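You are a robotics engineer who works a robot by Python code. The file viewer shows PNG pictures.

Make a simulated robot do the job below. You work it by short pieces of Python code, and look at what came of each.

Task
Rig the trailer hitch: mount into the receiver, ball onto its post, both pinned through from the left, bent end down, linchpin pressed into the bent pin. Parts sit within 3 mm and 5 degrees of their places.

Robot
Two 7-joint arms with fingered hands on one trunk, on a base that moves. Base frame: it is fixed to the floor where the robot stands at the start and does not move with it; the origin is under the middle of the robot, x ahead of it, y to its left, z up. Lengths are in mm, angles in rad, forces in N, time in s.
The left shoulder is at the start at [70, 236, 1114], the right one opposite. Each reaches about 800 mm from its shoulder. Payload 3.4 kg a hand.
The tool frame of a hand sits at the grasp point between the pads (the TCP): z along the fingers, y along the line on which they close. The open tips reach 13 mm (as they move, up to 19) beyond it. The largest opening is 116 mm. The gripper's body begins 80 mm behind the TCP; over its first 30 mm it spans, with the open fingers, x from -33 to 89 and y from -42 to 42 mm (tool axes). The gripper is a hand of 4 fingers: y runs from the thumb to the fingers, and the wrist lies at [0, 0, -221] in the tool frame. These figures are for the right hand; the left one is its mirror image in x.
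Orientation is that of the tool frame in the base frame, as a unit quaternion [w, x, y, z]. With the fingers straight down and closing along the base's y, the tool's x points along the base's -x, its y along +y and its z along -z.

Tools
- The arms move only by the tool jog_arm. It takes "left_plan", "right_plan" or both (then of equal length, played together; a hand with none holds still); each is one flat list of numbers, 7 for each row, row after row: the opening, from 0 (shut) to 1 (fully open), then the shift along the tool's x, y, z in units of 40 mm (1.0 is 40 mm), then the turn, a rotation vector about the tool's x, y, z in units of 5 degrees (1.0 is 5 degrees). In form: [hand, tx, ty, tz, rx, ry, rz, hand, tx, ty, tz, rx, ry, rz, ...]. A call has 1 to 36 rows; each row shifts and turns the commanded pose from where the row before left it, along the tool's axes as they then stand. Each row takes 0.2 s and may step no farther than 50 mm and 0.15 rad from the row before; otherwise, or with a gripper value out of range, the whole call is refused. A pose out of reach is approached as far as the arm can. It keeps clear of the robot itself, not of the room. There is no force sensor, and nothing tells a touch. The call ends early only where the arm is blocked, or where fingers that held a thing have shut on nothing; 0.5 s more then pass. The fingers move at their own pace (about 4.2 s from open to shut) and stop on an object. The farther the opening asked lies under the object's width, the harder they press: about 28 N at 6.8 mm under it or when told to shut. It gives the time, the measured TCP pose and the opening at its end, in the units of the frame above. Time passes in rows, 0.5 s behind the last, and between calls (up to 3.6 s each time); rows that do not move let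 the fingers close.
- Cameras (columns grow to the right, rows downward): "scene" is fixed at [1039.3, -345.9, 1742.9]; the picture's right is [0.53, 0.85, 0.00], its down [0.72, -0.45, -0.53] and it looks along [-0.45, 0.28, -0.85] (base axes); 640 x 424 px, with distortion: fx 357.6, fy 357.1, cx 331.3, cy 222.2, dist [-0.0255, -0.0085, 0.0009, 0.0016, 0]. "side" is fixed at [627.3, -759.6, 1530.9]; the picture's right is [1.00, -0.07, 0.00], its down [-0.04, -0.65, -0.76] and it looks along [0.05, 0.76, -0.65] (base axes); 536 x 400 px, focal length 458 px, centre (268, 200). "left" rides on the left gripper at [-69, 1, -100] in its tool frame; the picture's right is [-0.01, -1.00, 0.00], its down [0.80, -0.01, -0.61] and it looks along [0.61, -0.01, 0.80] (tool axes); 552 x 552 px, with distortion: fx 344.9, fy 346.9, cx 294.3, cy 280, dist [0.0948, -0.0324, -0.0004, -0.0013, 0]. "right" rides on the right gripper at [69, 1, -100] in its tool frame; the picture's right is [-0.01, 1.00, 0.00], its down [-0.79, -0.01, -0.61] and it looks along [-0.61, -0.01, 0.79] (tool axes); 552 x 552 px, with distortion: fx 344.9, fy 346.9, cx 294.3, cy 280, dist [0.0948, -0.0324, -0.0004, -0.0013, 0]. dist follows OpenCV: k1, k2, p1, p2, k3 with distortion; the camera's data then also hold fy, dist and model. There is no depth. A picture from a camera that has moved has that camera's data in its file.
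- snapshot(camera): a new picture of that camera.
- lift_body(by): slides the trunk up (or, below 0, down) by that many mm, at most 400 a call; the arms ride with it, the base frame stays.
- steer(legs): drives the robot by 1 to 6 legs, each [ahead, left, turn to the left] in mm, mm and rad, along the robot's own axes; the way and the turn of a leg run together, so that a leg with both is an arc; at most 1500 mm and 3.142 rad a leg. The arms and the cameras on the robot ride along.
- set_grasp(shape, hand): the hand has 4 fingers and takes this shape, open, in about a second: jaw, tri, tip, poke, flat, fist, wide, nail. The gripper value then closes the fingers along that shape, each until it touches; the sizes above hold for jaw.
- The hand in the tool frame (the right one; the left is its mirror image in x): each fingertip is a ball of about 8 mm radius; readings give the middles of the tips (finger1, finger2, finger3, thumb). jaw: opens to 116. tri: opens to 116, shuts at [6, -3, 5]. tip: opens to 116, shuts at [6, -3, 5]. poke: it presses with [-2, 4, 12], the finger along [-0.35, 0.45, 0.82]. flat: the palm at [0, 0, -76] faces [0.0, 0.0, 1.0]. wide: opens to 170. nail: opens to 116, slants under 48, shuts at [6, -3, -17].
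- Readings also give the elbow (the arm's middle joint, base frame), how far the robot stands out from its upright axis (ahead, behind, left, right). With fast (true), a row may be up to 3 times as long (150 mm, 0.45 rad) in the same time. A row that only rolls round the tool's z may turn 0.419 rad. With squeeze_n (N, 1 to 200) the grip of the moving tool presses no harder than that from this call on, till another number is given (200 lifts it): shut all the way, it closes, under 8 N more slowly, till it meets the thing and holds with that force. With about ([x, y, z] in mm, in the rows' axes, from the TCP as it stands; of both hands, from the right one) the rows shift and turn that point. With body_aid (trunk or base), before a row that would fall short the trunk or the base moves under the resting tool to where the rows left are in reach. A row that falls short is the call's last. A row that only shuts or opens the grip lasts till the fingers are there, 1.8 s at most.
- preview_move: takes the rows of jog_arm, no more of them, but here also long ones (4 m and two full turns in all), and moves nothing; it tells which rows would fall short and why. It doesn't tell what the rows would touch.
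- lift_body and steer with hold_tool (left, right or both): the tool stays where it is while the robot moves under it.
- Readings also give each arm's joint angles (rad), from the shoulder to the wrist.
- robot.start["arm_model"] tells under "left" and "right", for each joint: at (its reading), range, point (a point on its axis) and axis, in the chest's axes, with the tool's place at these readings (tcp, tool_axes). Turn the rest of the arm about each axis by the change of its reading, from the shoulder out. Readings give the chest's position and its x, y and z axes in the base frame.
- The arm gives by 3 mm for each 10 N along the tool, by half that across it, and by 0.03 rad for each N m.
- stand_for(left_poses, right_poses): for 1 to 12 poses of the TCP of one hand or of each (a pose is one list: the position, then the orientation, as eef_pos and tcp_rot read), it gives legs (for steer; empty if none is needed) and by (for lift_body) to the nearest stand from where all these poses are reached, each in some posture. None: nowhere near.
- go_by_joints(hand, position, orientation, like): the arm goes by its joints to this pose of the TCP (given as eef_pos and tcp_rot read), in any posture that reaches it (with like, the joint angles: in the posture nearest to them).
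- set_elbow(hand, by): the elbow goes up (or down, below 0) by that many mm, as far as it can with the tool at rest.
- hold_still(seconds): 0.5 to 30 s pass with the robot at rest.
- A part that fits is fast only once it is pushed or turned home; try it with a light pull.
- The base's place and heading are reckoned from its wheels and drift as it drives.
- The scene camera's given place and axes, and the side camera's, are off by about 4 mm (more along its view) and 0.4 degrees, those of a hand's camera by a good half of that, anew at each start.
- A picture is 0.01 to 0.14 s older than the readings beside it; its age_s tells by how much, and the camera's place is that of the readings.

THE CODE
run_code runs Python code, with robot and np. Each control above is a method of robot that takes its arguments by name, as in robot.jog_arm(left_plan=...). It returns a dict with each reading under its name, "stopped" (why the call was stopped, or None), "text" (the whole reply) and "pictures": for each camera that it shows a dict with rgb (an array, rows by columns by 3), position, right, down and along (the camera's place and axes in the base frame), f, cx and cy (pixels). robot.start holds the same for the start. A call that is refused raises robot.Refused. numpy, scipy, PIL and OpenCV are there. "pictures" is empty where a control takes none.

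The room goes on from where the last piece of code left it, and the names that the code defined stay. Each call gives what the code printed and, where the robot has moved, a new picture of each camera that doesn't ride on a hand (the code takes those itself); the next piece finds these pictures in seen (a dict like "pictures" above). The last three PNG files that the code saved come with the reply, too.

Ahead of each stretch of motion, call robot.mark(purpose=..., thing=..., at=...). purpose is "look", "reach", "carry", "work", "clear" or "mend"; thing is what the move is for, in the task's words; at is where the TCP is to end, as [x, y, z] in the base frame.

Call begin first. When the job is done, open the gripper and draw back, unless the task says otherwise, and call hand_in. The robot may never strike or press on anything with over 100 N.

Request:
begin()

```text
The code runs in /workdir/runs/start0.
time: 0.0
left_eef_pos: [494.1, 248.7, 1117.3]
left_tcp_rot: [0.0, 0.0, 1.0, 0.0]
left_gripper_width: 115.7
left_shape: jaw
left_fingertips: [[-19.9, 66.2, 4.6], [18.8, 66.0, 4.8], [19.8, -65.8, 5.6], [-19.0, -66.1, 5.5]]
left_joint angles: [1.984, 0.766, -1.452, 1.405, -1.325, 2.011, -0.859]
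left_elbow: [267.2, 402.4, 1205.2]
right_eef_pos: [429.5, -201.3, 1007.2]
right_tcp_rot: [-0.001, 0.0, 1.0, 0.001]
right_gripper_width: 115.9
right_shape: jaw
right_fingertips: [[19.2, 66.1, 5.0], [-17.9, 65.9, 5.4], [-18.2, -65.6, 5.0], [19.1, -65.6, 5.2]]
right_joint angles: [1.417, 0.859, -1.019, 1.934, -1.511, 2.011, 2.63]
right_elbow: [268.7, -426.2, 1098.3]
trunk travel left (down, up): [-621.0, 319.0]
robot x, y, heading: [0.1, -0.6, 0.0]
stands out: [590.0, 263.0, 473.0, 501.0]
chest position: [4.2, -0.3, 1113.5]
chest axes: [[1.0, 0.0, -0.0029], [0.0, 1.0, 0.0], [0.0029, 0.0, 1.0]]
at 0 s; pictures: scene, side
```

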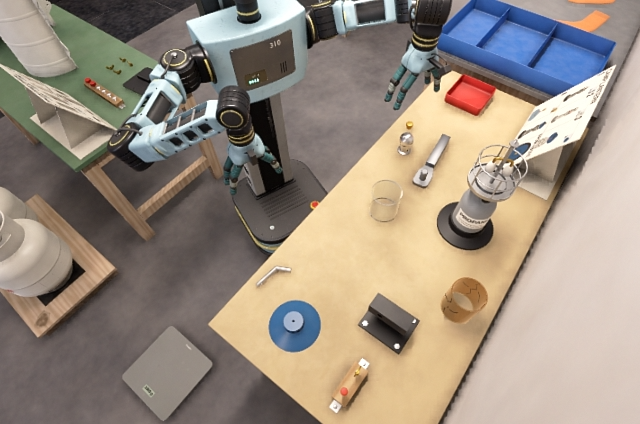

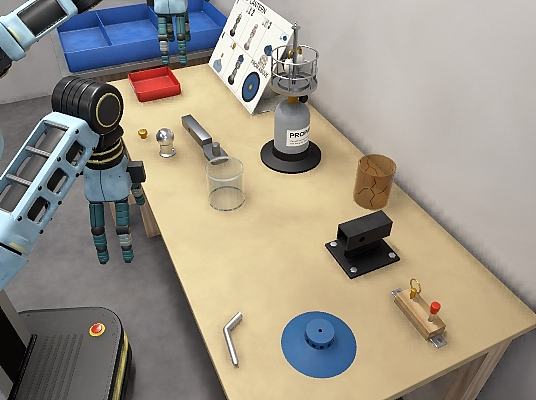

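```python
import cv2, json
from PIL import Image
print(robot.start.keys())
print(robot.start["text"])
print(robot.start["arm_model"])
P={}
for c in ["scene","side","left","right"]:
    r=robot.snapshot(camera=c)
    p=r["pictures"][c]; P[c]=p
    print(c,{k:v for k,v in p.items() if k!='rgb'})
def save(p,name,box=None,s=2):
    im=p['rgb'] if isinstance(p,dict) else p
    if box: im=im[box[1]:box[3],box[0]:box[2]]
    Image.fromarray(np.array(im).astype(np.uint8)).resize((int(im.shape[1]*s),int(im.shape[0]*s)),Image.BICUBIC).save(name)
save(P['side'],'side.png',s=3)
save(P['left'],'left.png')
save(P['right'],'right.png')
```

```text
dict_keys(['stopped', 'text', 'time', 'left_eef_pos', 'left_tcp_rot', 'left_gripper_width', 'left_shape', 'left_fingertips', 'left_joint angles', 'left_elbow', 'right_eef_pos', 'right_tcp_rot', 'right_gripper_width', 'right_shape', 'right_fingertips', 'right_joint angles', 'right_elbow', 'trunk travel left (down, up)', 'robot x, y, heading', 'stands out', 'chest position', 'chest axes', 'pictures', 'arm_model'])
time: 0.0
left_eef_pos: [494.1, 248.7, 1117.3]
left_tcp_rot: [0.0, 0.0, 1.0, 0.0]
left_gripper_width: 115.7
left_shape: jaw
left_fingertips: [[-19.9, 66.2, 4.6], [18.8, 66.0, 4.8], [19.8, -65.8, 5.6], [-19.0, -66.1, 5.5]]
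left_joint angles: [1.984, 0.766, -1.452, 1.405, -1.325, 2.011, -0.859]
left_elbow: [267.2, 402.4, 1205.2]
right_eef_pos: [429.5, -201.3, 1007.2]
right_tcp_rot: [-0.001, 0.0, 1.0, 0.001]
right_gripper_width: 115.9
right_shape: jaw
right_fingertips: [[19.2, 66.1, 5.0], [-17.9, 65.9, 5.4], [-18.2, -65.6, 5.0], [19.1, -65.6, 5.2]]
right_joint angles: [1.417, 0.859, -1.019, 1.934, -1.511, 2.011, 2.63]
right_elbow: [268.7, -426.2, 1098.3]
trunk travel left (down, up): [-621.0, 319.0]
robot x, y, heading: [0.1, -0.6, 0.0]
stands out: [590.0, 263.0, 473.0, 501.0]
chest position: [4.2, -0.3, 1113.5]
chest axes: [[1.0, 0.0, -0.0029], [0.0, 1.0, 0.0], [0.0029, 0.0, 1.0]]
{'left': {'at': [1.98374, 0.76672, -1.45159, 1.40516, -1.32436, 2.01132, -0.85853], 'range': [[-1.15192, 2.96706], [-0.40143, 2.56563], [-2.56563, 2.56563], [0.03491, 2.51327], [-2.86234, 2.86234], [-2.00713, 2.00713], [-3.00197, 3.00197]], 'point': [[66.8, 169.1, 0.3], [66.8, 236.0, 0.3], [120.8, 293.0, 24.2], [263.6, 405.3, 91.0], [345.8, 370.9, 139.1], [486.7, 248.9, 227.8], [487.0, 248.9, 172.8]], 'axis': [[0.0, -1.0, 0.0], [-0.4039, 0.0, 0.9148], [-0.6588, -0.6938, -0.2909], [0.4765, -0.0856, -0.875], [-0.6828, 0.5909, -0.4296], [0.6533, 0.7571, 0.003], [-0.0047, 0.0001, 1.0]], 'slides': [False, False, False, False, False, False, False], 'tcp': [487.8, 248.9, 6.3], 'tool_axes': [[-1.0, -0.0003, -0.0047], [-0.0003, 1.0, -0.0001], [0.0047, -0.0001, -1.0]]}, 'right': {'at': [1.41651, 0.85905, -1.0198, 1.93417, -1.51215, 2.01062, 2.63056], 'range': [[-1.15192, 2.96706], [-0.40143, 2.56563], [-2.56563, 2.56563], [0.03491, 2.51327], [-2.86234, 2.86234], [-2.00713, 2.00713], [-3.00197, 3.00197]], 'point': [[66.8, -169.2, 0.3], [66.8, -236.1, 0.3], [119.8, -298.3, -7.8], [263.9, -427.3, -14.6], [331.3, -365.3, 28.6],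 [422.2, -202.4, 116.9], [422.5, -202.4, 61.9]], 'axis': [[0.0, -1.0, 0.0], [-0.1509, 0.0, -0.9886], [0.6457, -0.7572, -0.0986], [-0.2634, -0.342, 0.902], [0.4404, 0.7893, 0.4279], [-0.8723, 0.489, -0.0042], [0.0048, -0.0001, -1.0]], 'slides': [False, False, False, False, False, False, False], 'tcp': [423.3, -202.4, -104.6], 'tool_axes': [[-1.0, 0.0, -0.0048], [0.0, 1.0, -0.0001], [0.0048, -0.0001, -1.0]]}}
scene {'position': array([1039.3, -345.9, 1742.9]), 'right': array([0.5312, 0.8473, 0.    ]), 'down': array([ 0.7208, -0.4519, -0.5256]), 'along': array([-0.4453,  0.2792, -0.8507]), 'f': 357.6, 'cx': 331.3, 'cy': 222.2, 'fy': 357.1, 'dist': array([-0.0255, -0.0085,  0.0009,  0.0016,  0.    ]), 'model': 'radial', 'age_s': 0.066}
side {'position': array([ 627.3, -759.6, 1530.9]), 'right': array([ 0.9978, -0.0668,  0.    ]), 'down': array([-0.0435, -0.6497, -0.7589]), 'along': array([ 0.0507,  0.7572, -0.6512]), 'f': 458.1, 'cx': 268.0, 'cy': 200.0, 'age_s': 0.078}
left {'position': array([ 562.5,  250.4, 1217. ]), 'right': array([ 0.0082, -1.    , -0.0015]), 'down': array([-0.7942, -0.0074,  0.6076]), 'along': array([-0.6076, -0.0038, -0.7942]), 'f': 344.9, 'cx': 294.3, 'cy': 280.0, 'fy': 346.9, 'dist': array([ 0.0948, -0.0324, -0.0004, -0.0013,  0.    ]), 'model': 'radial', 'age_s': 0.072}
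right {'position': array([ 359.8, -200.3, 1107.1]), 'right': array([8.3e-03, 1.0e+00, 1.0e-04]), 'down': array([ 0.7955, -0.0066,  0.6061]), 'along': array([ 0.606 , -0.0049, -0.7955]), 'f': 344.9, 'cx': 294.3, 'cy': 280.0, 'fy': 346.9, 'dist': array([ 0.0948, -0.0324, -0.0004, -0.0013,  0.    ]), 'model': 'radial', 'age_s': 0.09}
at 0 s; pictures: side.png, left.png, right.png
```

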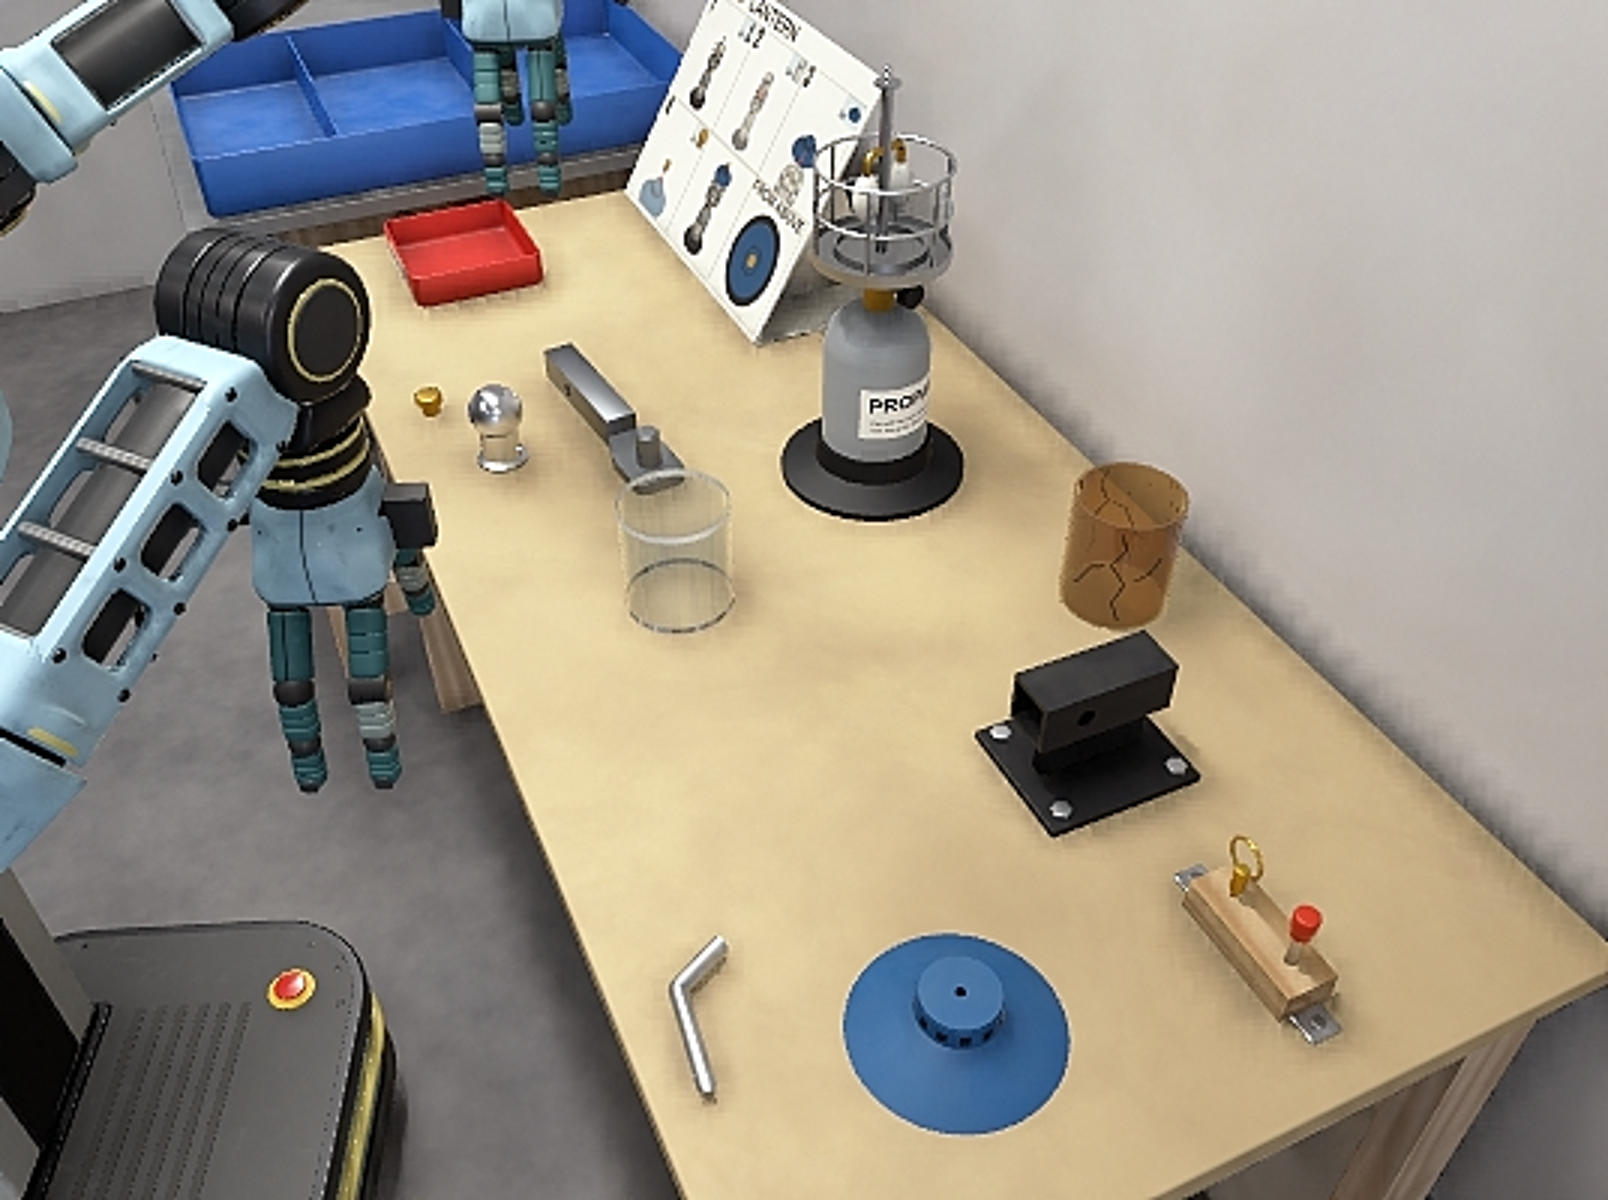

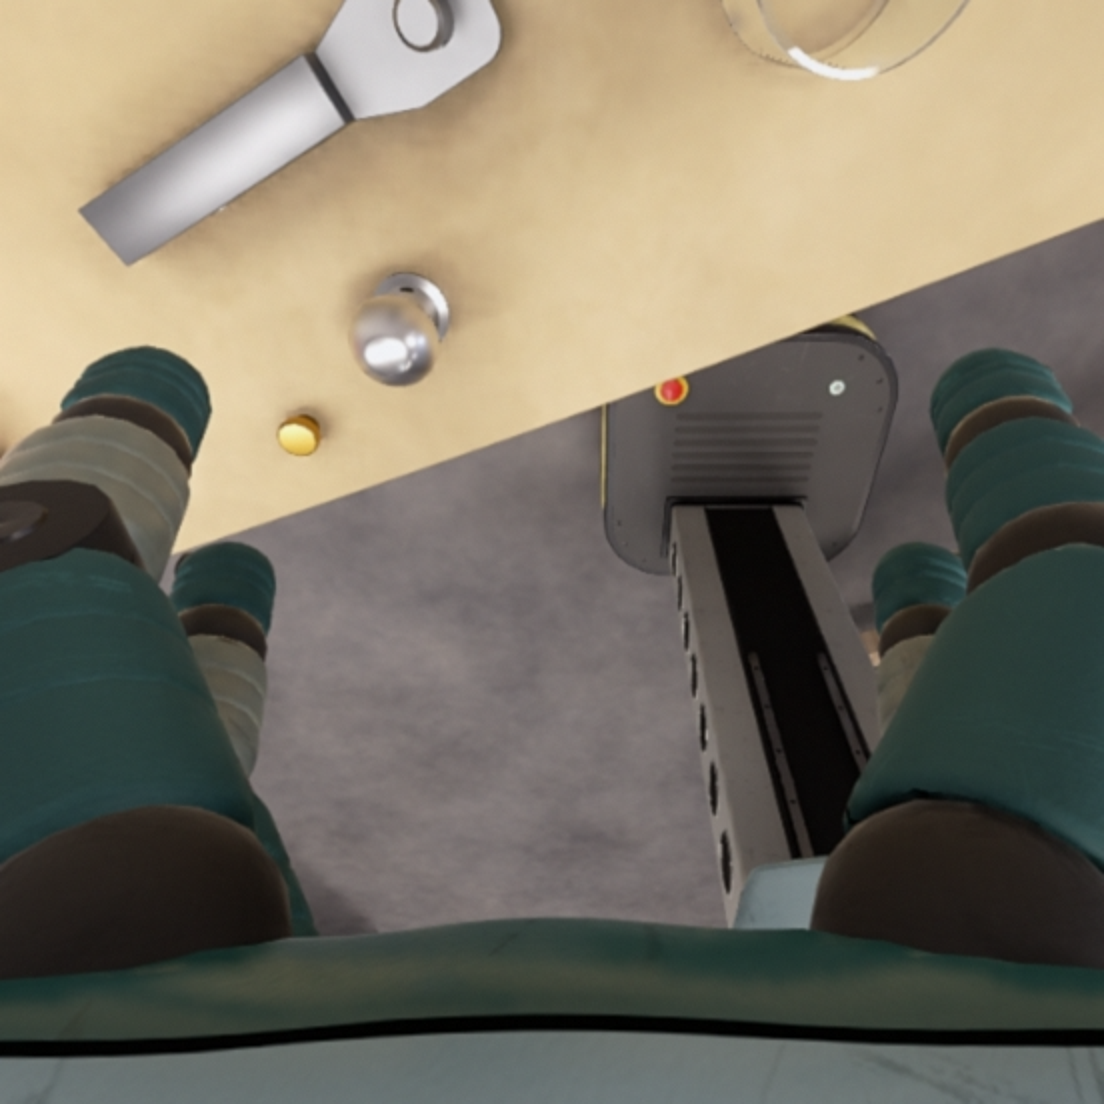

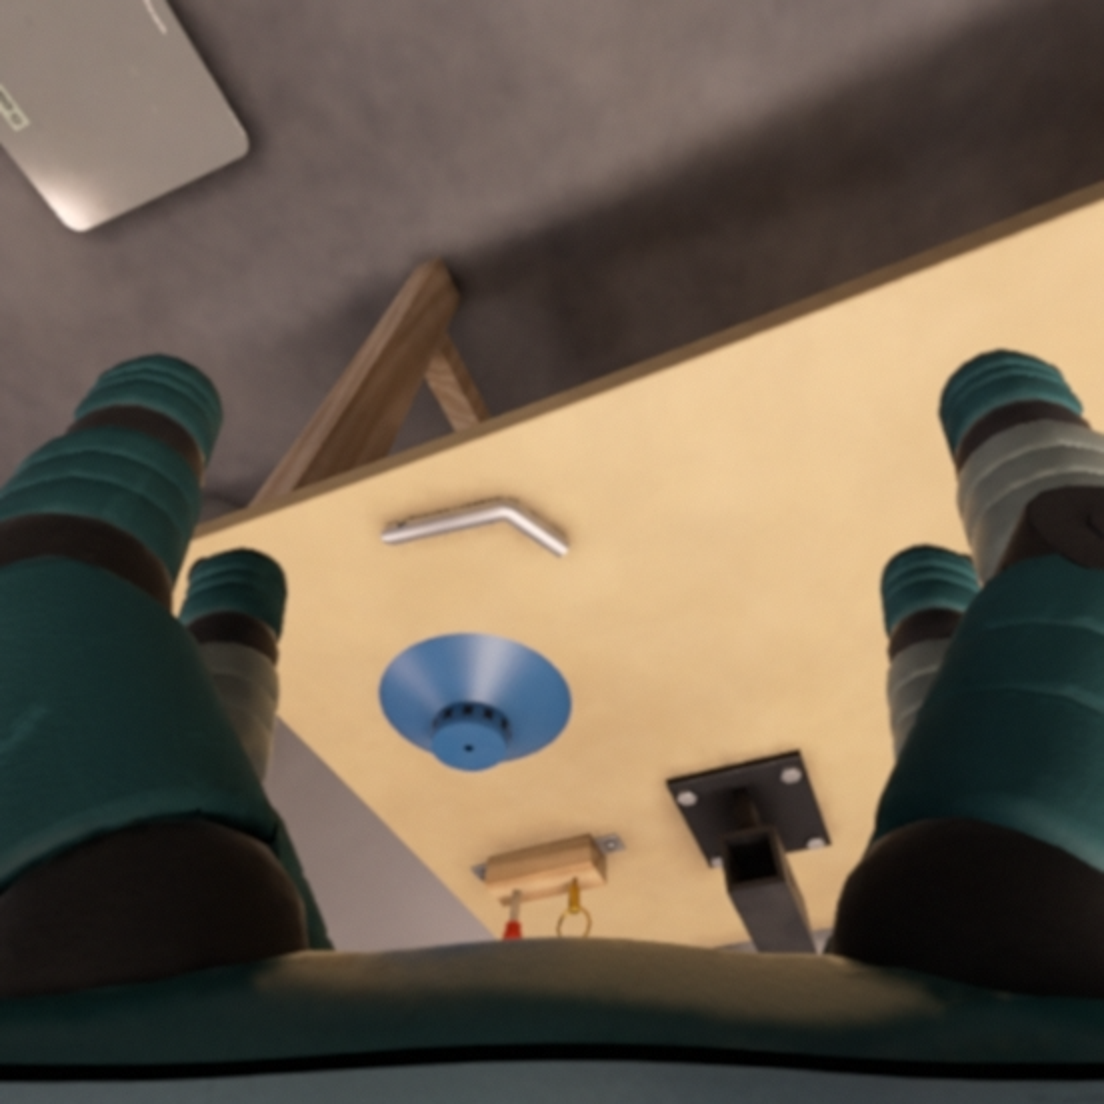

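```python
save(P['scene'],'a.png',box=(240,240,500,424),s=6)
save(P['scene'],'b.png',box=(360,100,500,240),s=8)
save(P['side'],'c.png',box=(310,190,470,360),s=8)
```

```text
at 0 s; pictures: a.png, b.png, c.png
```

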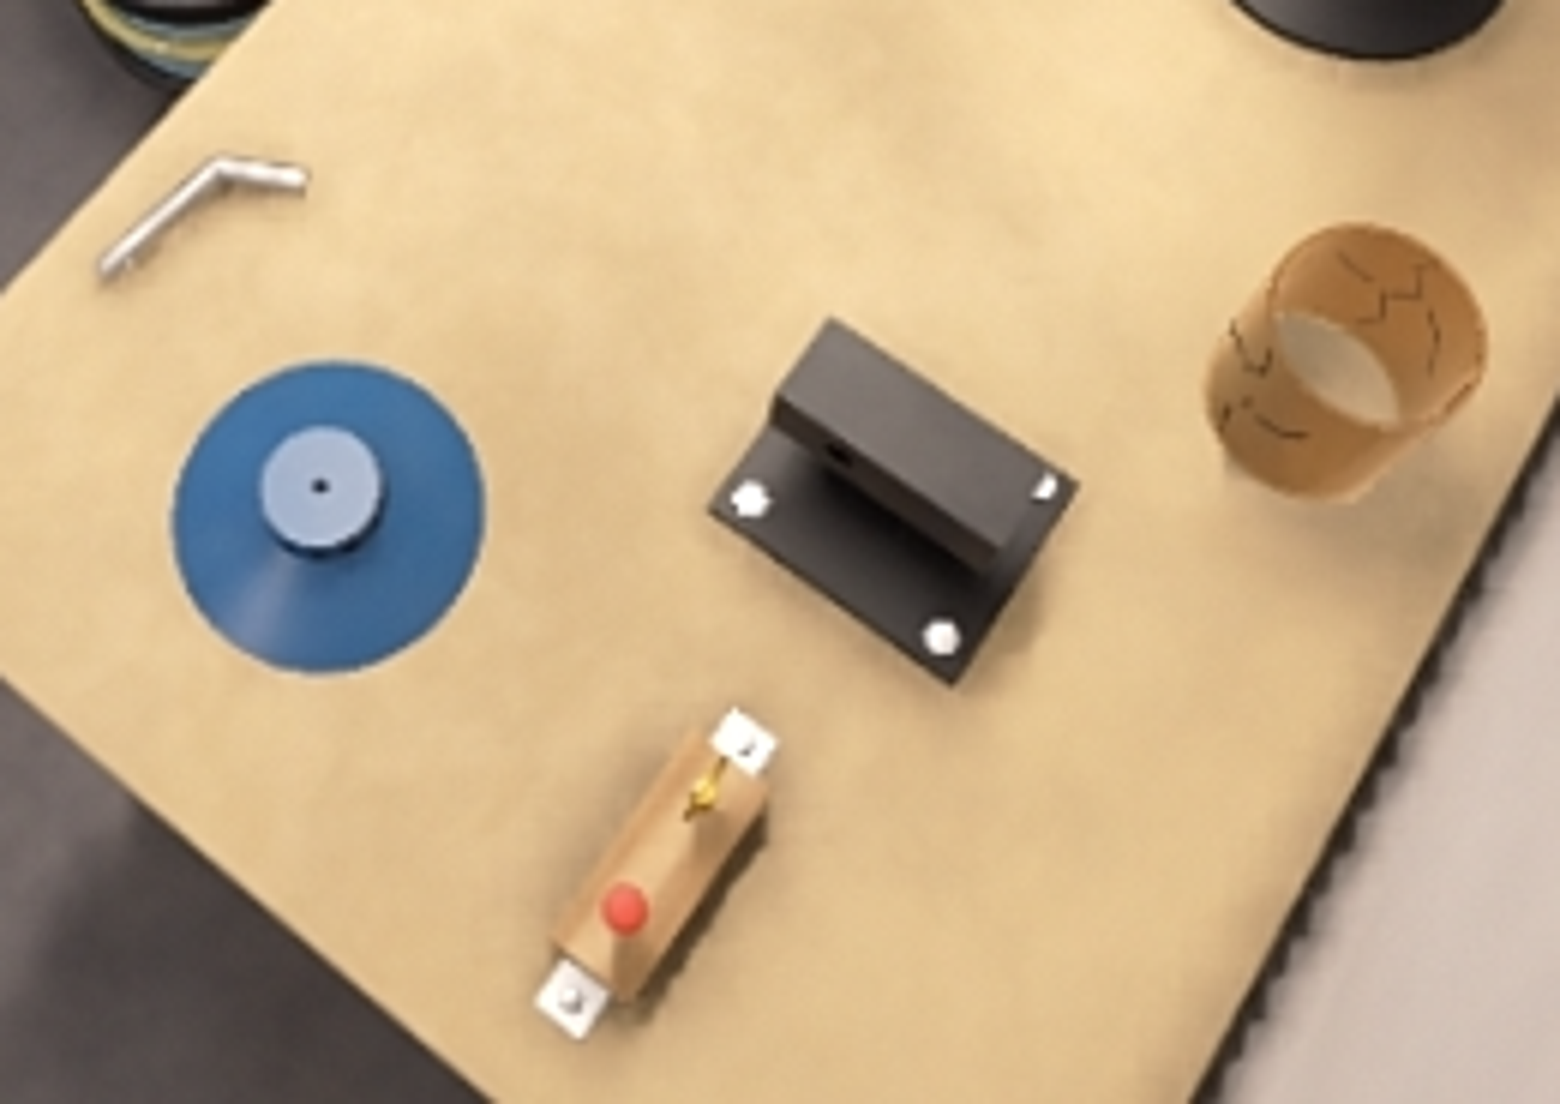

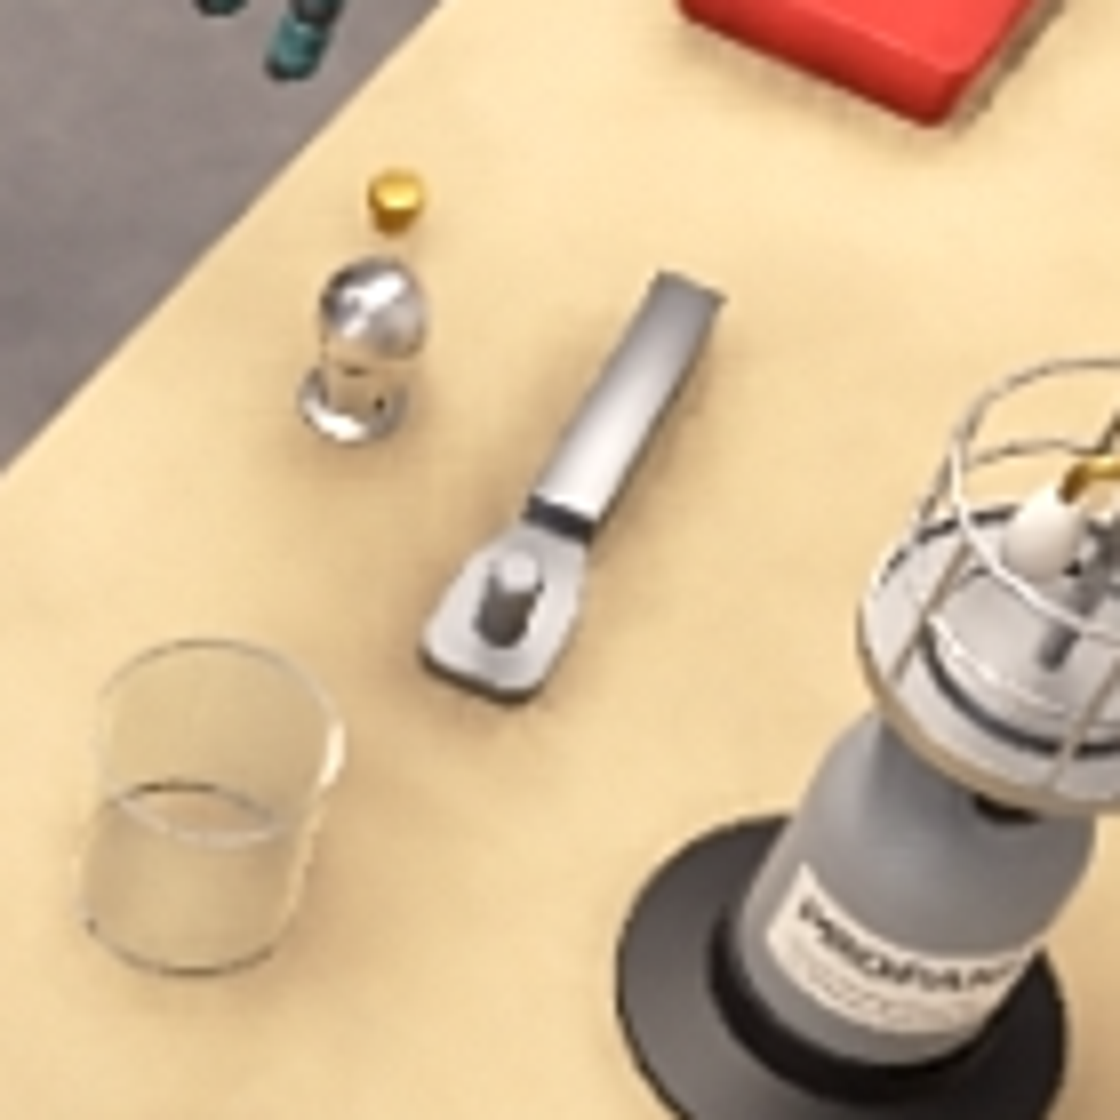

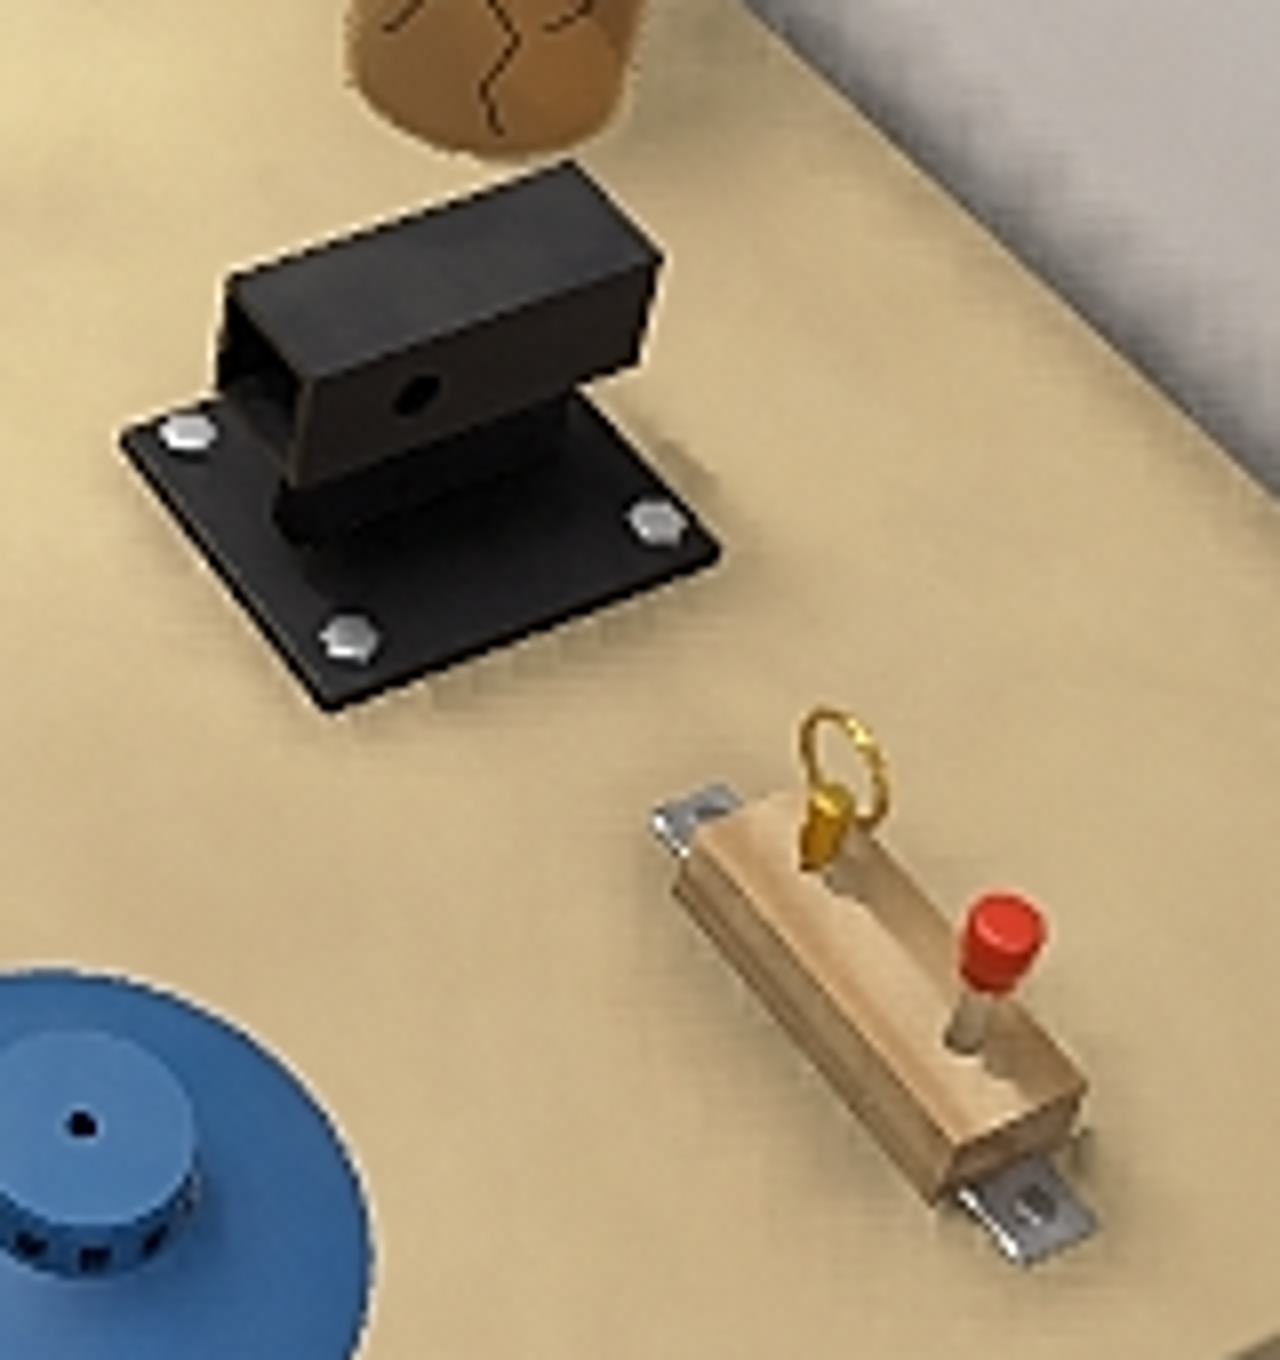

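```python
from scipy.spatial.transform import Rotation as Rot
from scipy.optimize import least_squares
np.set_printoptions(precision=2,suppress=True,linewidth=160)
def Kof(p): return np.array([[p['f'],0,p['cx']],[0,p.get('fy',p['f']),p['cy']],[0,0,1.]])
def Dof(p): return np.array(p.get('dist',np.zeros(5)),float)
def Rof(p): return np.array([p['right'],p['down'],p['along']],float)
def ray(p,uv):
    n=cv2.undistortPoints(np.array([[uv]],float),Kof(p),Dof(p))[0,0]
    d=Rof(p).T@np.array([n[0],n[1],1]); return np.array(p['position'],float),d/np.linalg.norm(d)
def proj(p,X):
    X=np.atleast_2d(np.array(X,float)); c=(X-np.array(p['position']))@Rof(p).T
    uv,_=cv2.projectPoints(c,np.zeros(3),np.zeros(3),Kof(p),Dof(p)); return uv[:,0,:]
def tri(*obs):
    A=np.zeros((3,3));b=np.zeros(3);rs=[ray(p,uv) for p,uv in obs]
    for o,d in rs:
        M=np.eye(3)-np.outer(d,d);A+=M;b+=M@o
    X=np.linalg.solve(A,b)
    return X,np.array([np.linalg.norm(np.cross(X-o,d)) for o,d in rs])
def onz(p,uv,z):
    o,d=ray(p,uv); return o+d*(z-o[2])/d[2]
def px(u,v,box=(0,0),s=2): return (box[0]+u/s-0.5,box[1]+v/s-0.5)
save(P['side'],'a.png',box=(125,100,255,220),s=10)
save(P['left'],'b.png',box=(20,0,280,240),s=5)
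save(P['right'],'c.png',box=(170,230,430,490),s=5)
```

```text
at 0 s; pictures: a.png, b.png, c.png
```

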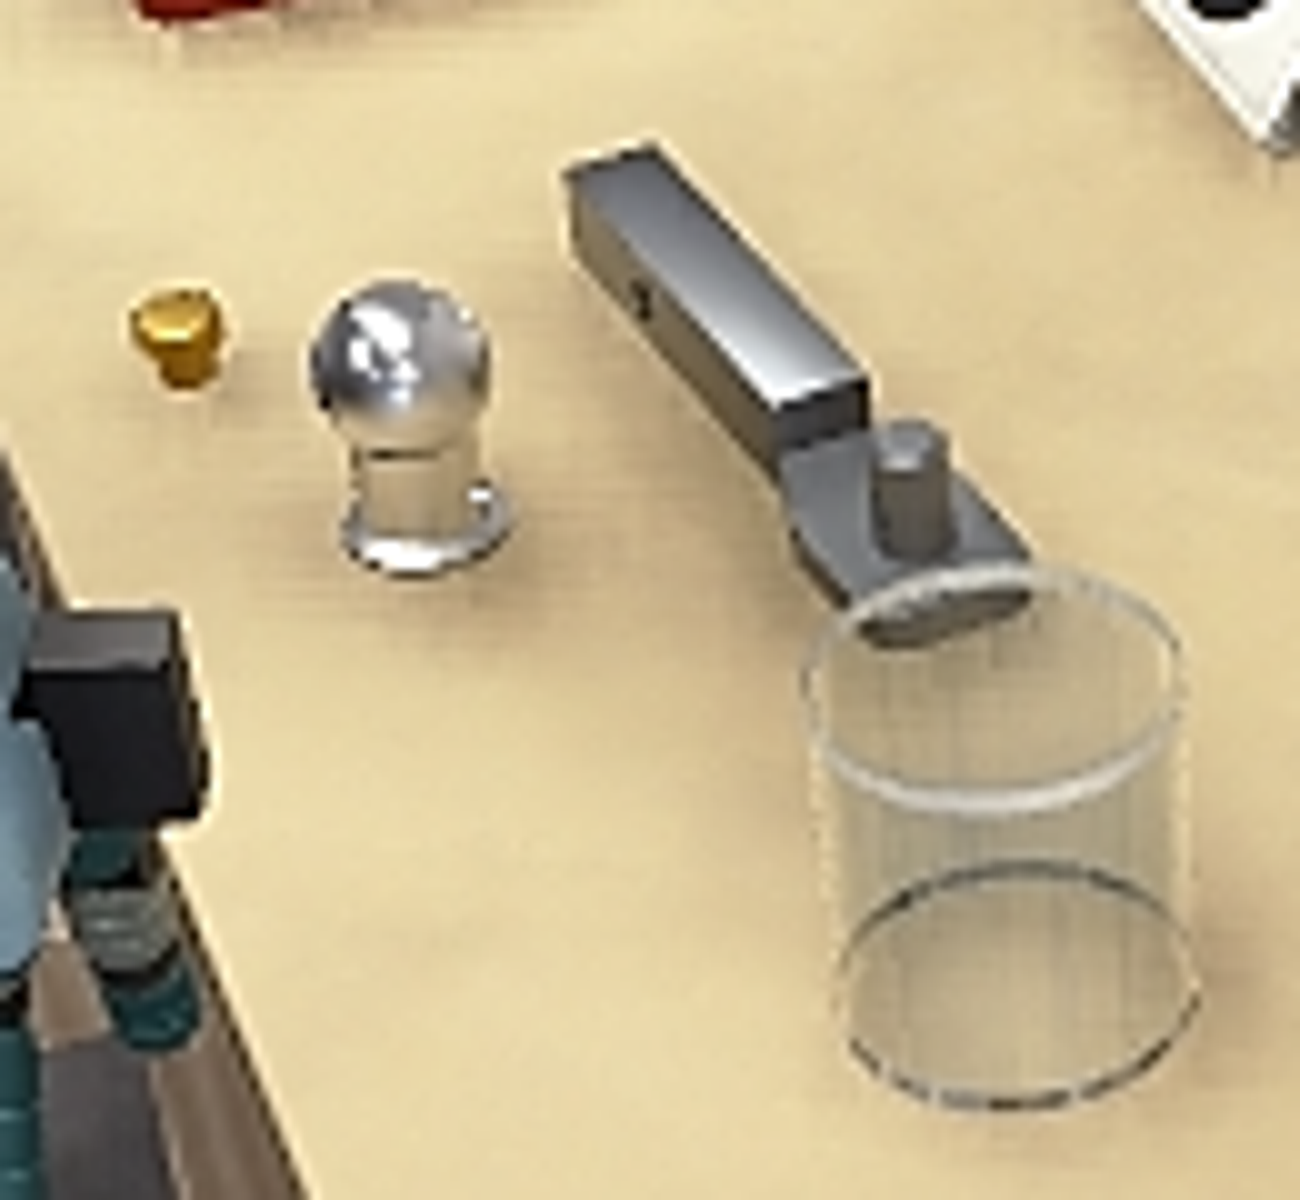

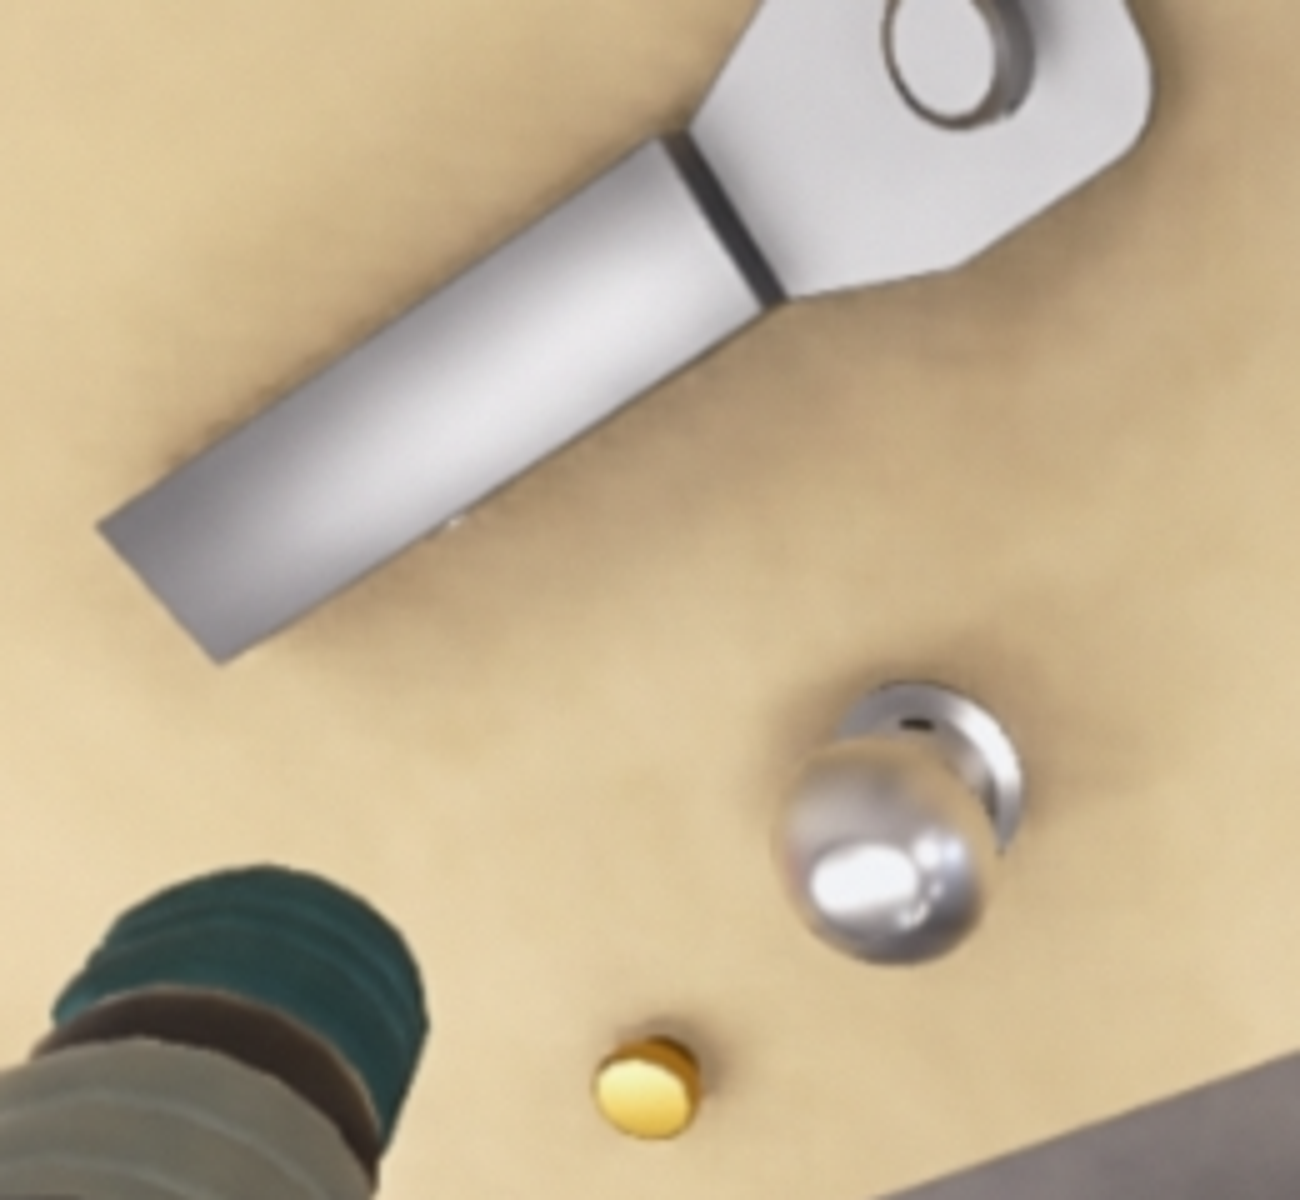

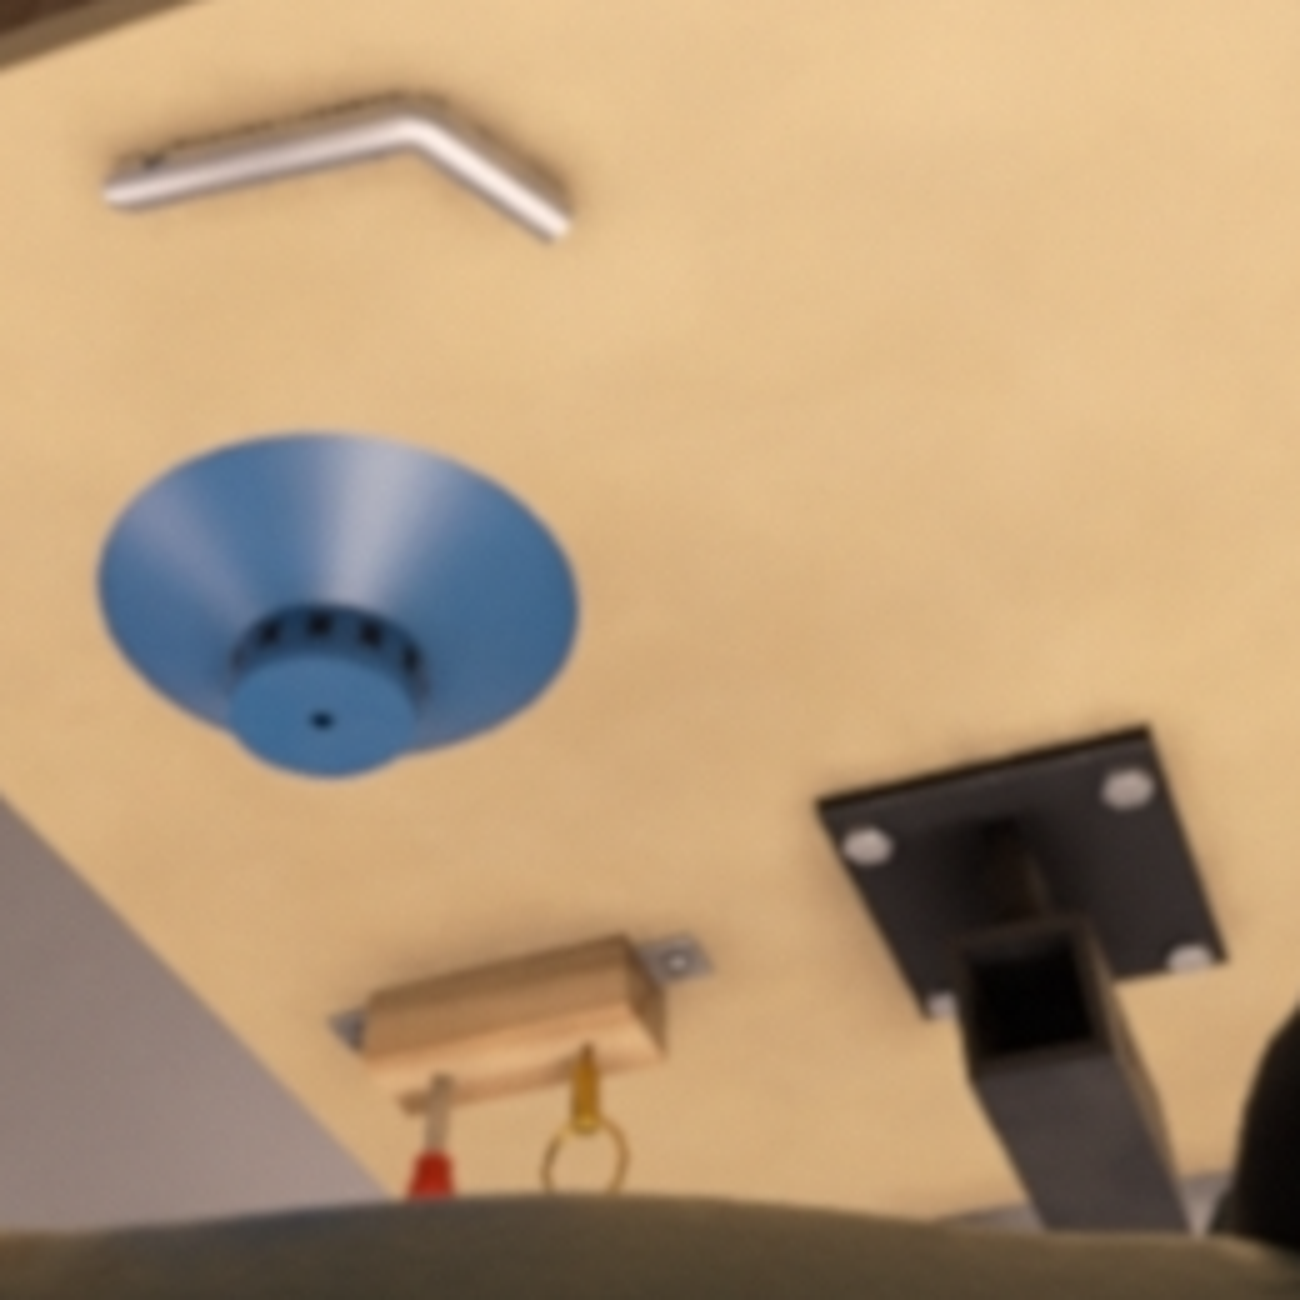

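```python
A=lambda u,v:(P['scene'],px(u,v,(240,240),6))
B=lambda u,v:(P['scene'],px(u,v,(360,100),8))
C=lambda u,v:(P['side'],px(u,v,(310,190),8))
D=lambda u,v:(P['side'],px(u,v,(125,100),10))
L=lambda u,v:(P['left'],px(u,v,(20,0),5))
R_=lambda u,v:(P['right'],px(u,v,(170,230),5))
S=lambda u,v:(P['side'],px(u,v,(0,0),3))
obs={
'caphole':[A(320,486),C(82,1124),R_(321,720)],
'boltFR':[A(750,498),C(350,637),R_(867,846)],
'boltBR':[A(941,637),C(657,521)],
'boltFL':[C(188,430),R_(1127,789)],
'plateFR':[A(708,510),C(328,706),R_(816,806)],
'plateBR':[A(952,687),C(722,545)],
'plateFL':[C(118,435),R_(1150,732)],
'plateBL':[A(1080,484),R_(1228,962)],
'topFR':[A(778,392),C(308,378),R_(972,1075)],
'topFL':[A(831,316),C(230,277),R_(1108,1046)],
'topBR':[A(998,550),C(664,255)],
'red':[A(626,906),C(1006,922)],
'redbase':[C(963,1045),R_(441,1078)],
'linchhead':[A(705,792),C(830,800),R_(586,1128)],
'screwL':[A(745,745),C(706,808),R_(678,960)],
'screwR':[A(572,997),C(1036,1207)],
'pintip':[A(103,271),S(708,1094),R_(108,186)],
'pinbend':[A(222,170),S(679,992),R_(412,120)],
'pinend':[A(306,181),S(722,942),R_(563,222)],
'm_end_a':[B(660,270),D(563,172),L(220,666)],
'm_end_b':[B(725,293),D(652,143),L(96,526)],
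'm_fr_a':[B(532,493),D(778,408),L(762,308)],
'm_fr_b':[B(596,519),D(868,378),L(660,136)],
'post':[B(518,570),D(910,443),L(942,45)],
'ball':[B(374,310),D(401,368),L(885,850)],
'nut':[B(397,190),D(177,315),L(645,1097)],
'glasstop':[B(220,740),D(995,688)],
'glassbot':[B(190,878),D(1020,985)],
}
X={}
for k,o in obs.items():
    X[k],e=tri(*o); print(k,X[k],e)
```

```text
caphole [ 752.94 -286.31  803.52] [0.31 1.46 1.29]
boltFR [ 852.63 -123.94  776.6 ] [1.38 1.37 2.39]
boltBR [947.1  -87.09 777.2 ] [0.11 0.11]
boltFL [822.6  -46.41 776.88] [2.11 2.11]
plateFR [ 844.75 -140.29  767.52] [0.51 1.67 2.12]
plateBR [965.26 -94.01 772.71] [0.98 0.98]
plateFL [803.98 -40.67 770.06] [2.21 2.21]
plateBL [926.38   7.31 769.96] [2.77 2.77]
topFR [ 836.62 -105.92  857.49] [0.77 1.5  2.05]
topFL [822.2  -68.86 858.21] [2.34 2.17 4.23]
topBR [939.58 -68.49 861.03] [0.37 0.37]
red [ 968.67 -267.61  836.15] [0.24 0.24]
redbase [ 968.64 -269.1   788.49] [1.22 1.22]
linchhead [ 948.06 -216.2   815.92] [0.82 1.1  1.56]
screwL [ 935.99 -182.96  766.88] [1.35 4.01 3.74]
screwR [ 980.7  -299.45  768.48] [0.23 0.23]
pintip [ 596.48 -323.47  770.39] [1.23 1.43 1.05]
pinbend [ 579.07 -250.37  768.98] [1.56 1.27 1.11]
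pinend [ 607.26 -216.8   771.36] [0.7  1.37 0.86]
m_end_a [441.77 506.43 802.07] [4.85 2.85 4.65]
m_end_b [469.1  519.7  803.77] [4.86 3.23 4.69]
m_fr_a [512.73 372.53 799.58] [3.89 2.63 3.64]
m_fr_b [538.91 385.35 800.64] [3.65 2.9  3.69]
post [553.05 326.38 817.17] [4.54 3.31 4.36]
ball [410.8  361.32 824.78] [6.62 3.28 7.31]
nut [329.75 447.56 790.07] [5.72 2.13 6.76]
glasstop [579.21 142.85 864.11] [1.58 1.58]
glassbot [579.49 142.94 769.31] [1.84 1.84]
at 0 s; pictures: none, as the robot has not moved
```

```python
def adj(p,d):
    q=dict(p); R=Rof(p); u,_,vt=np.linalg.svd(R); R=u@vt
    q['position']=np.array(p['position'])+R.T@d[:3]
    R2=(R.T@Rot.from_rotvec(d[3:6]).as_matrix()).T
    q['right'],q['down'],q['along']=R2; return q
names=['scene','side','left','right']
def cname(p): return [n for n in names if P[n] is p][0]
keys=list(obs)
sig={'scene':[4,4,6,.007,.007,.007],'side':[4,4,6,.007,.007,.007],'left':[2,2,3,.004,.004,.004],'right':[2,2,3,.004,.004,.004]}
def res(x):
    cams={n:adj(P[n],x[6*i:6*i+6]*np.array(sig[n])) for i,n in enumerate(names)}
    r=list(x[:24])
    for j,k in enumerate(keys):
        for p,uv in obs[k]: r+=list((proj(cams[cname(p)],x[24+3*j:27+3*j])[0]-uv)/0.4)
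    return np.array(r)
x0=np.concatenate([np.zeros(24)]+[X[k] for k in keys])
s=least_squares(res,x0,loss='soft_l1')
cam0={n:s.x[6*i:6*i+6]*np.array(sig[n]) for i,n in enumerate(names)}
Q={n:adj(P[n],cam0[n]) for n in names}
print(s.x[:24].reshape(4,6),np.sqrt(np.mean(s.fun[24:]**2)))
for j,k in enumerate(keys): X[k]=s.x[24+3*j:27+3*j]
d=X['boltBR']-X['boltFR']; print(np.degrees(np.arctan2(d[1],d[0])))
d=X['boltFL']-X['boltFR']; print(np.degrees(np.arctan2(d[1],d[0]))-90)
d=X['screwL']-X['screwR']; print(np.degrees(np.arctan2(d[1],d[0]))-90)
TH=np.radians(21.2); RT=Rot.from_rotvec([0,0,TH]).as_matrix()
for k in keys: print(k,X[k],RT.T@X[k])
zt=765
for n,uv in [('scene',(208,324)),('scene',(323,423)),('scene',(450,71)),('side',(226,399)),('side',(535,322)),('left',(551,109)),('left',(90,276)),('right',(551,100)),('right',(100,268)),('scene',(465,228)),('side',(290.5,155)),('side',(372,195))]:
    w=onz(Q[n],uv,zt); print(n,uv,w,RT.T@w)
print('estop',tri((Q['scene'],(314.5,204.5)),(Q['side'],(96.5,328.5)),(Q['left'],(335.5,194.5))))
print('lantern top',tri((Q['scene'],(514,143)),(Q['side'],(295,23))))
for uv in [(410,166),(447,190),(302,210),(336,251),(401,251)]: print(uv,onz(Q['left'],uv,270))
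print('leg',RT.T@onz(Q['right'],(218,130),0),RT.T@onz(Q['side'],(152,236),0))
save(P['scene'],'a.png',s=2.5)
```

```text
[[ 0.36 -0.1   0.47 -1.39  0.19  0.06]
 [ 0.74  0.25 -0.67 -0.62  0.27 -0.1 ]
 [ 0.25  0.43 -0.15 -0.18 -0.05  0.51]
 [ 0.29 -0.17  0.29  0.22  0.36  0.32]] 0.6204583515293955
20.640559456917238
20.60311557306764
20.93412198954215
caphole [ 759.48 -287.56  795.75] [ 604.09 -542.74  795.75]
boltFR [ 860.   -123.76  768.86] [ 757.05 -426.38  768.86]
boltBR [954.7  -88.09 769.12] [ 858.23 -427.37  769.12]
boltFL [830.03 -44.03 768.58] [ 757.93 -341.21  768.58]
plateFR [ 852.06 -140.04  759.56] [ 743.76 -438.69  759.56]
plateBR [972.79 -94.87 764.72] [ 872.65 -440.24  764.72]
plateFL [811.25 -38.14 761.47] [ 742.55 -328.93  761.47]
plateBL [933.87   8.53 763.71] [ 873.76 -329.75  763.71]
topFR [ 843.2  -105.59  851.56] [ 747.95 -403.37  851.56]
topFL [828.86 -68.8  851.26] [ 747.89 -363.88  851.26]
topBR [946.6  -69.4  854.29] [ 857.44 -407.01  854.29]
red [ 976.08 -269.48  829.07] [ 812.57 -604.22  829.07]
redbase [ 977.41 -270.07  781.1 ] [ 813.6  -605.25  781.1 ]
linchhead [ 955.61 -217.05  809.71] [ 812.45 -547.94  809.71]
screwL [ 943.71 -183.98  758.21] [ 813.31 -512.79  758.21]
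screwR [ 988.78 -301.78  760.14] [ 812.73 -638.92  760.14]
pintip [ 601.46 -325.73  760.89] [ 442.96 -521.19  760.89]
pinbend [ 584.16 -251.41  758.8 ] [ 453.71 -445.65  758.8 ]
pinend [ 612.85 -216.52  761.  ] [ 493.08 -423.49  761.  ]
m_end_a [441.95 514.18 786.67] [597.98 319.56 786.67]
m_end_b [470.1  527.62 788.22] [629.09 321.92 788.22]
m_fr_a [514.37 376.3  786.1 ] [615.64 164.82 786.1 ]
m_fr_b [541.44 389.42 787.  ] [645.62 167.27 787.  ]
post [556.52 328.98 804.52] [637.82 105.46 804.52]
ball [412.93 363.97 812.44] [516.61 190.01 812.44]
nut [330.09 451.59 777.73] [471.05 301.66 777.73]
glasstop [584.53 143.23 855.05] [596.77 -77.85 855.05]
glassbot [585.01 143.61 758.71] [597.35 -77.66 758.71]
scene (208, 324) [ 635.83 -488.01  765.  ] [ 416.32 -684.91  765.  ]
scene (323, 423) [1004.92 -345.54  765.  ] [ 811.96 -685.56  765.  ]
scene (450, 71) [163.11 814.13 765.  ] [446.48 700.05 765.  ]
side (226, 399) [ 584.86 -391.14  765.  ] [ 403.83 -576.17  765.  ]
side (535, 322) [1189.02 -277.75  765.  ] [1008.11 -688.93  765.  ]
left (551, 109) [465.08 -48.27 765.  ] [ 416.15 -213.19  765.  ]
left (90, 276) [220.8 573.3 765. ] [413.18 454.65 765.  ]
right (551, 100) [428.29  21.68 765.  ] [ 407.14 -134.67  765.  ]
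right (100, 268) [ 599.64 -429.85  765.  ] [ 403.61 -617.6   765.  ]
scene (465, 228) [782.63 317.85 765.  ] [844.6   13.32 765.  ]
side (290.5, 155) [769.76 315.22 765.  ] [831.66  15.52 765.  ]
side (372, 195) [962.08 123.34 765.  ] [ 941.58 -232.92  765.  ]
estop (array([134.5 , 124.65, 239.66]), array([2.32, 1.47, 1.02]))
lantern top (array([ 770.31,  321.14, 1138.69]), array([2.82, 2.82]))
(410, 166) [227.14 -67.55 270.  ]
(447, 190) [ 158.6  -186.02  270.  ]
(302, 210) [ 98.   224.22 270.  ]
(336, 251) [-45.25 110.88 270.  ]
(401, 251) [-44.63 -98.16 270.  ]
leg [ 442.09 -629.78   -0.  ] [462.63 658.92  -0.  ]
at 0 s; pictures: a.png
```

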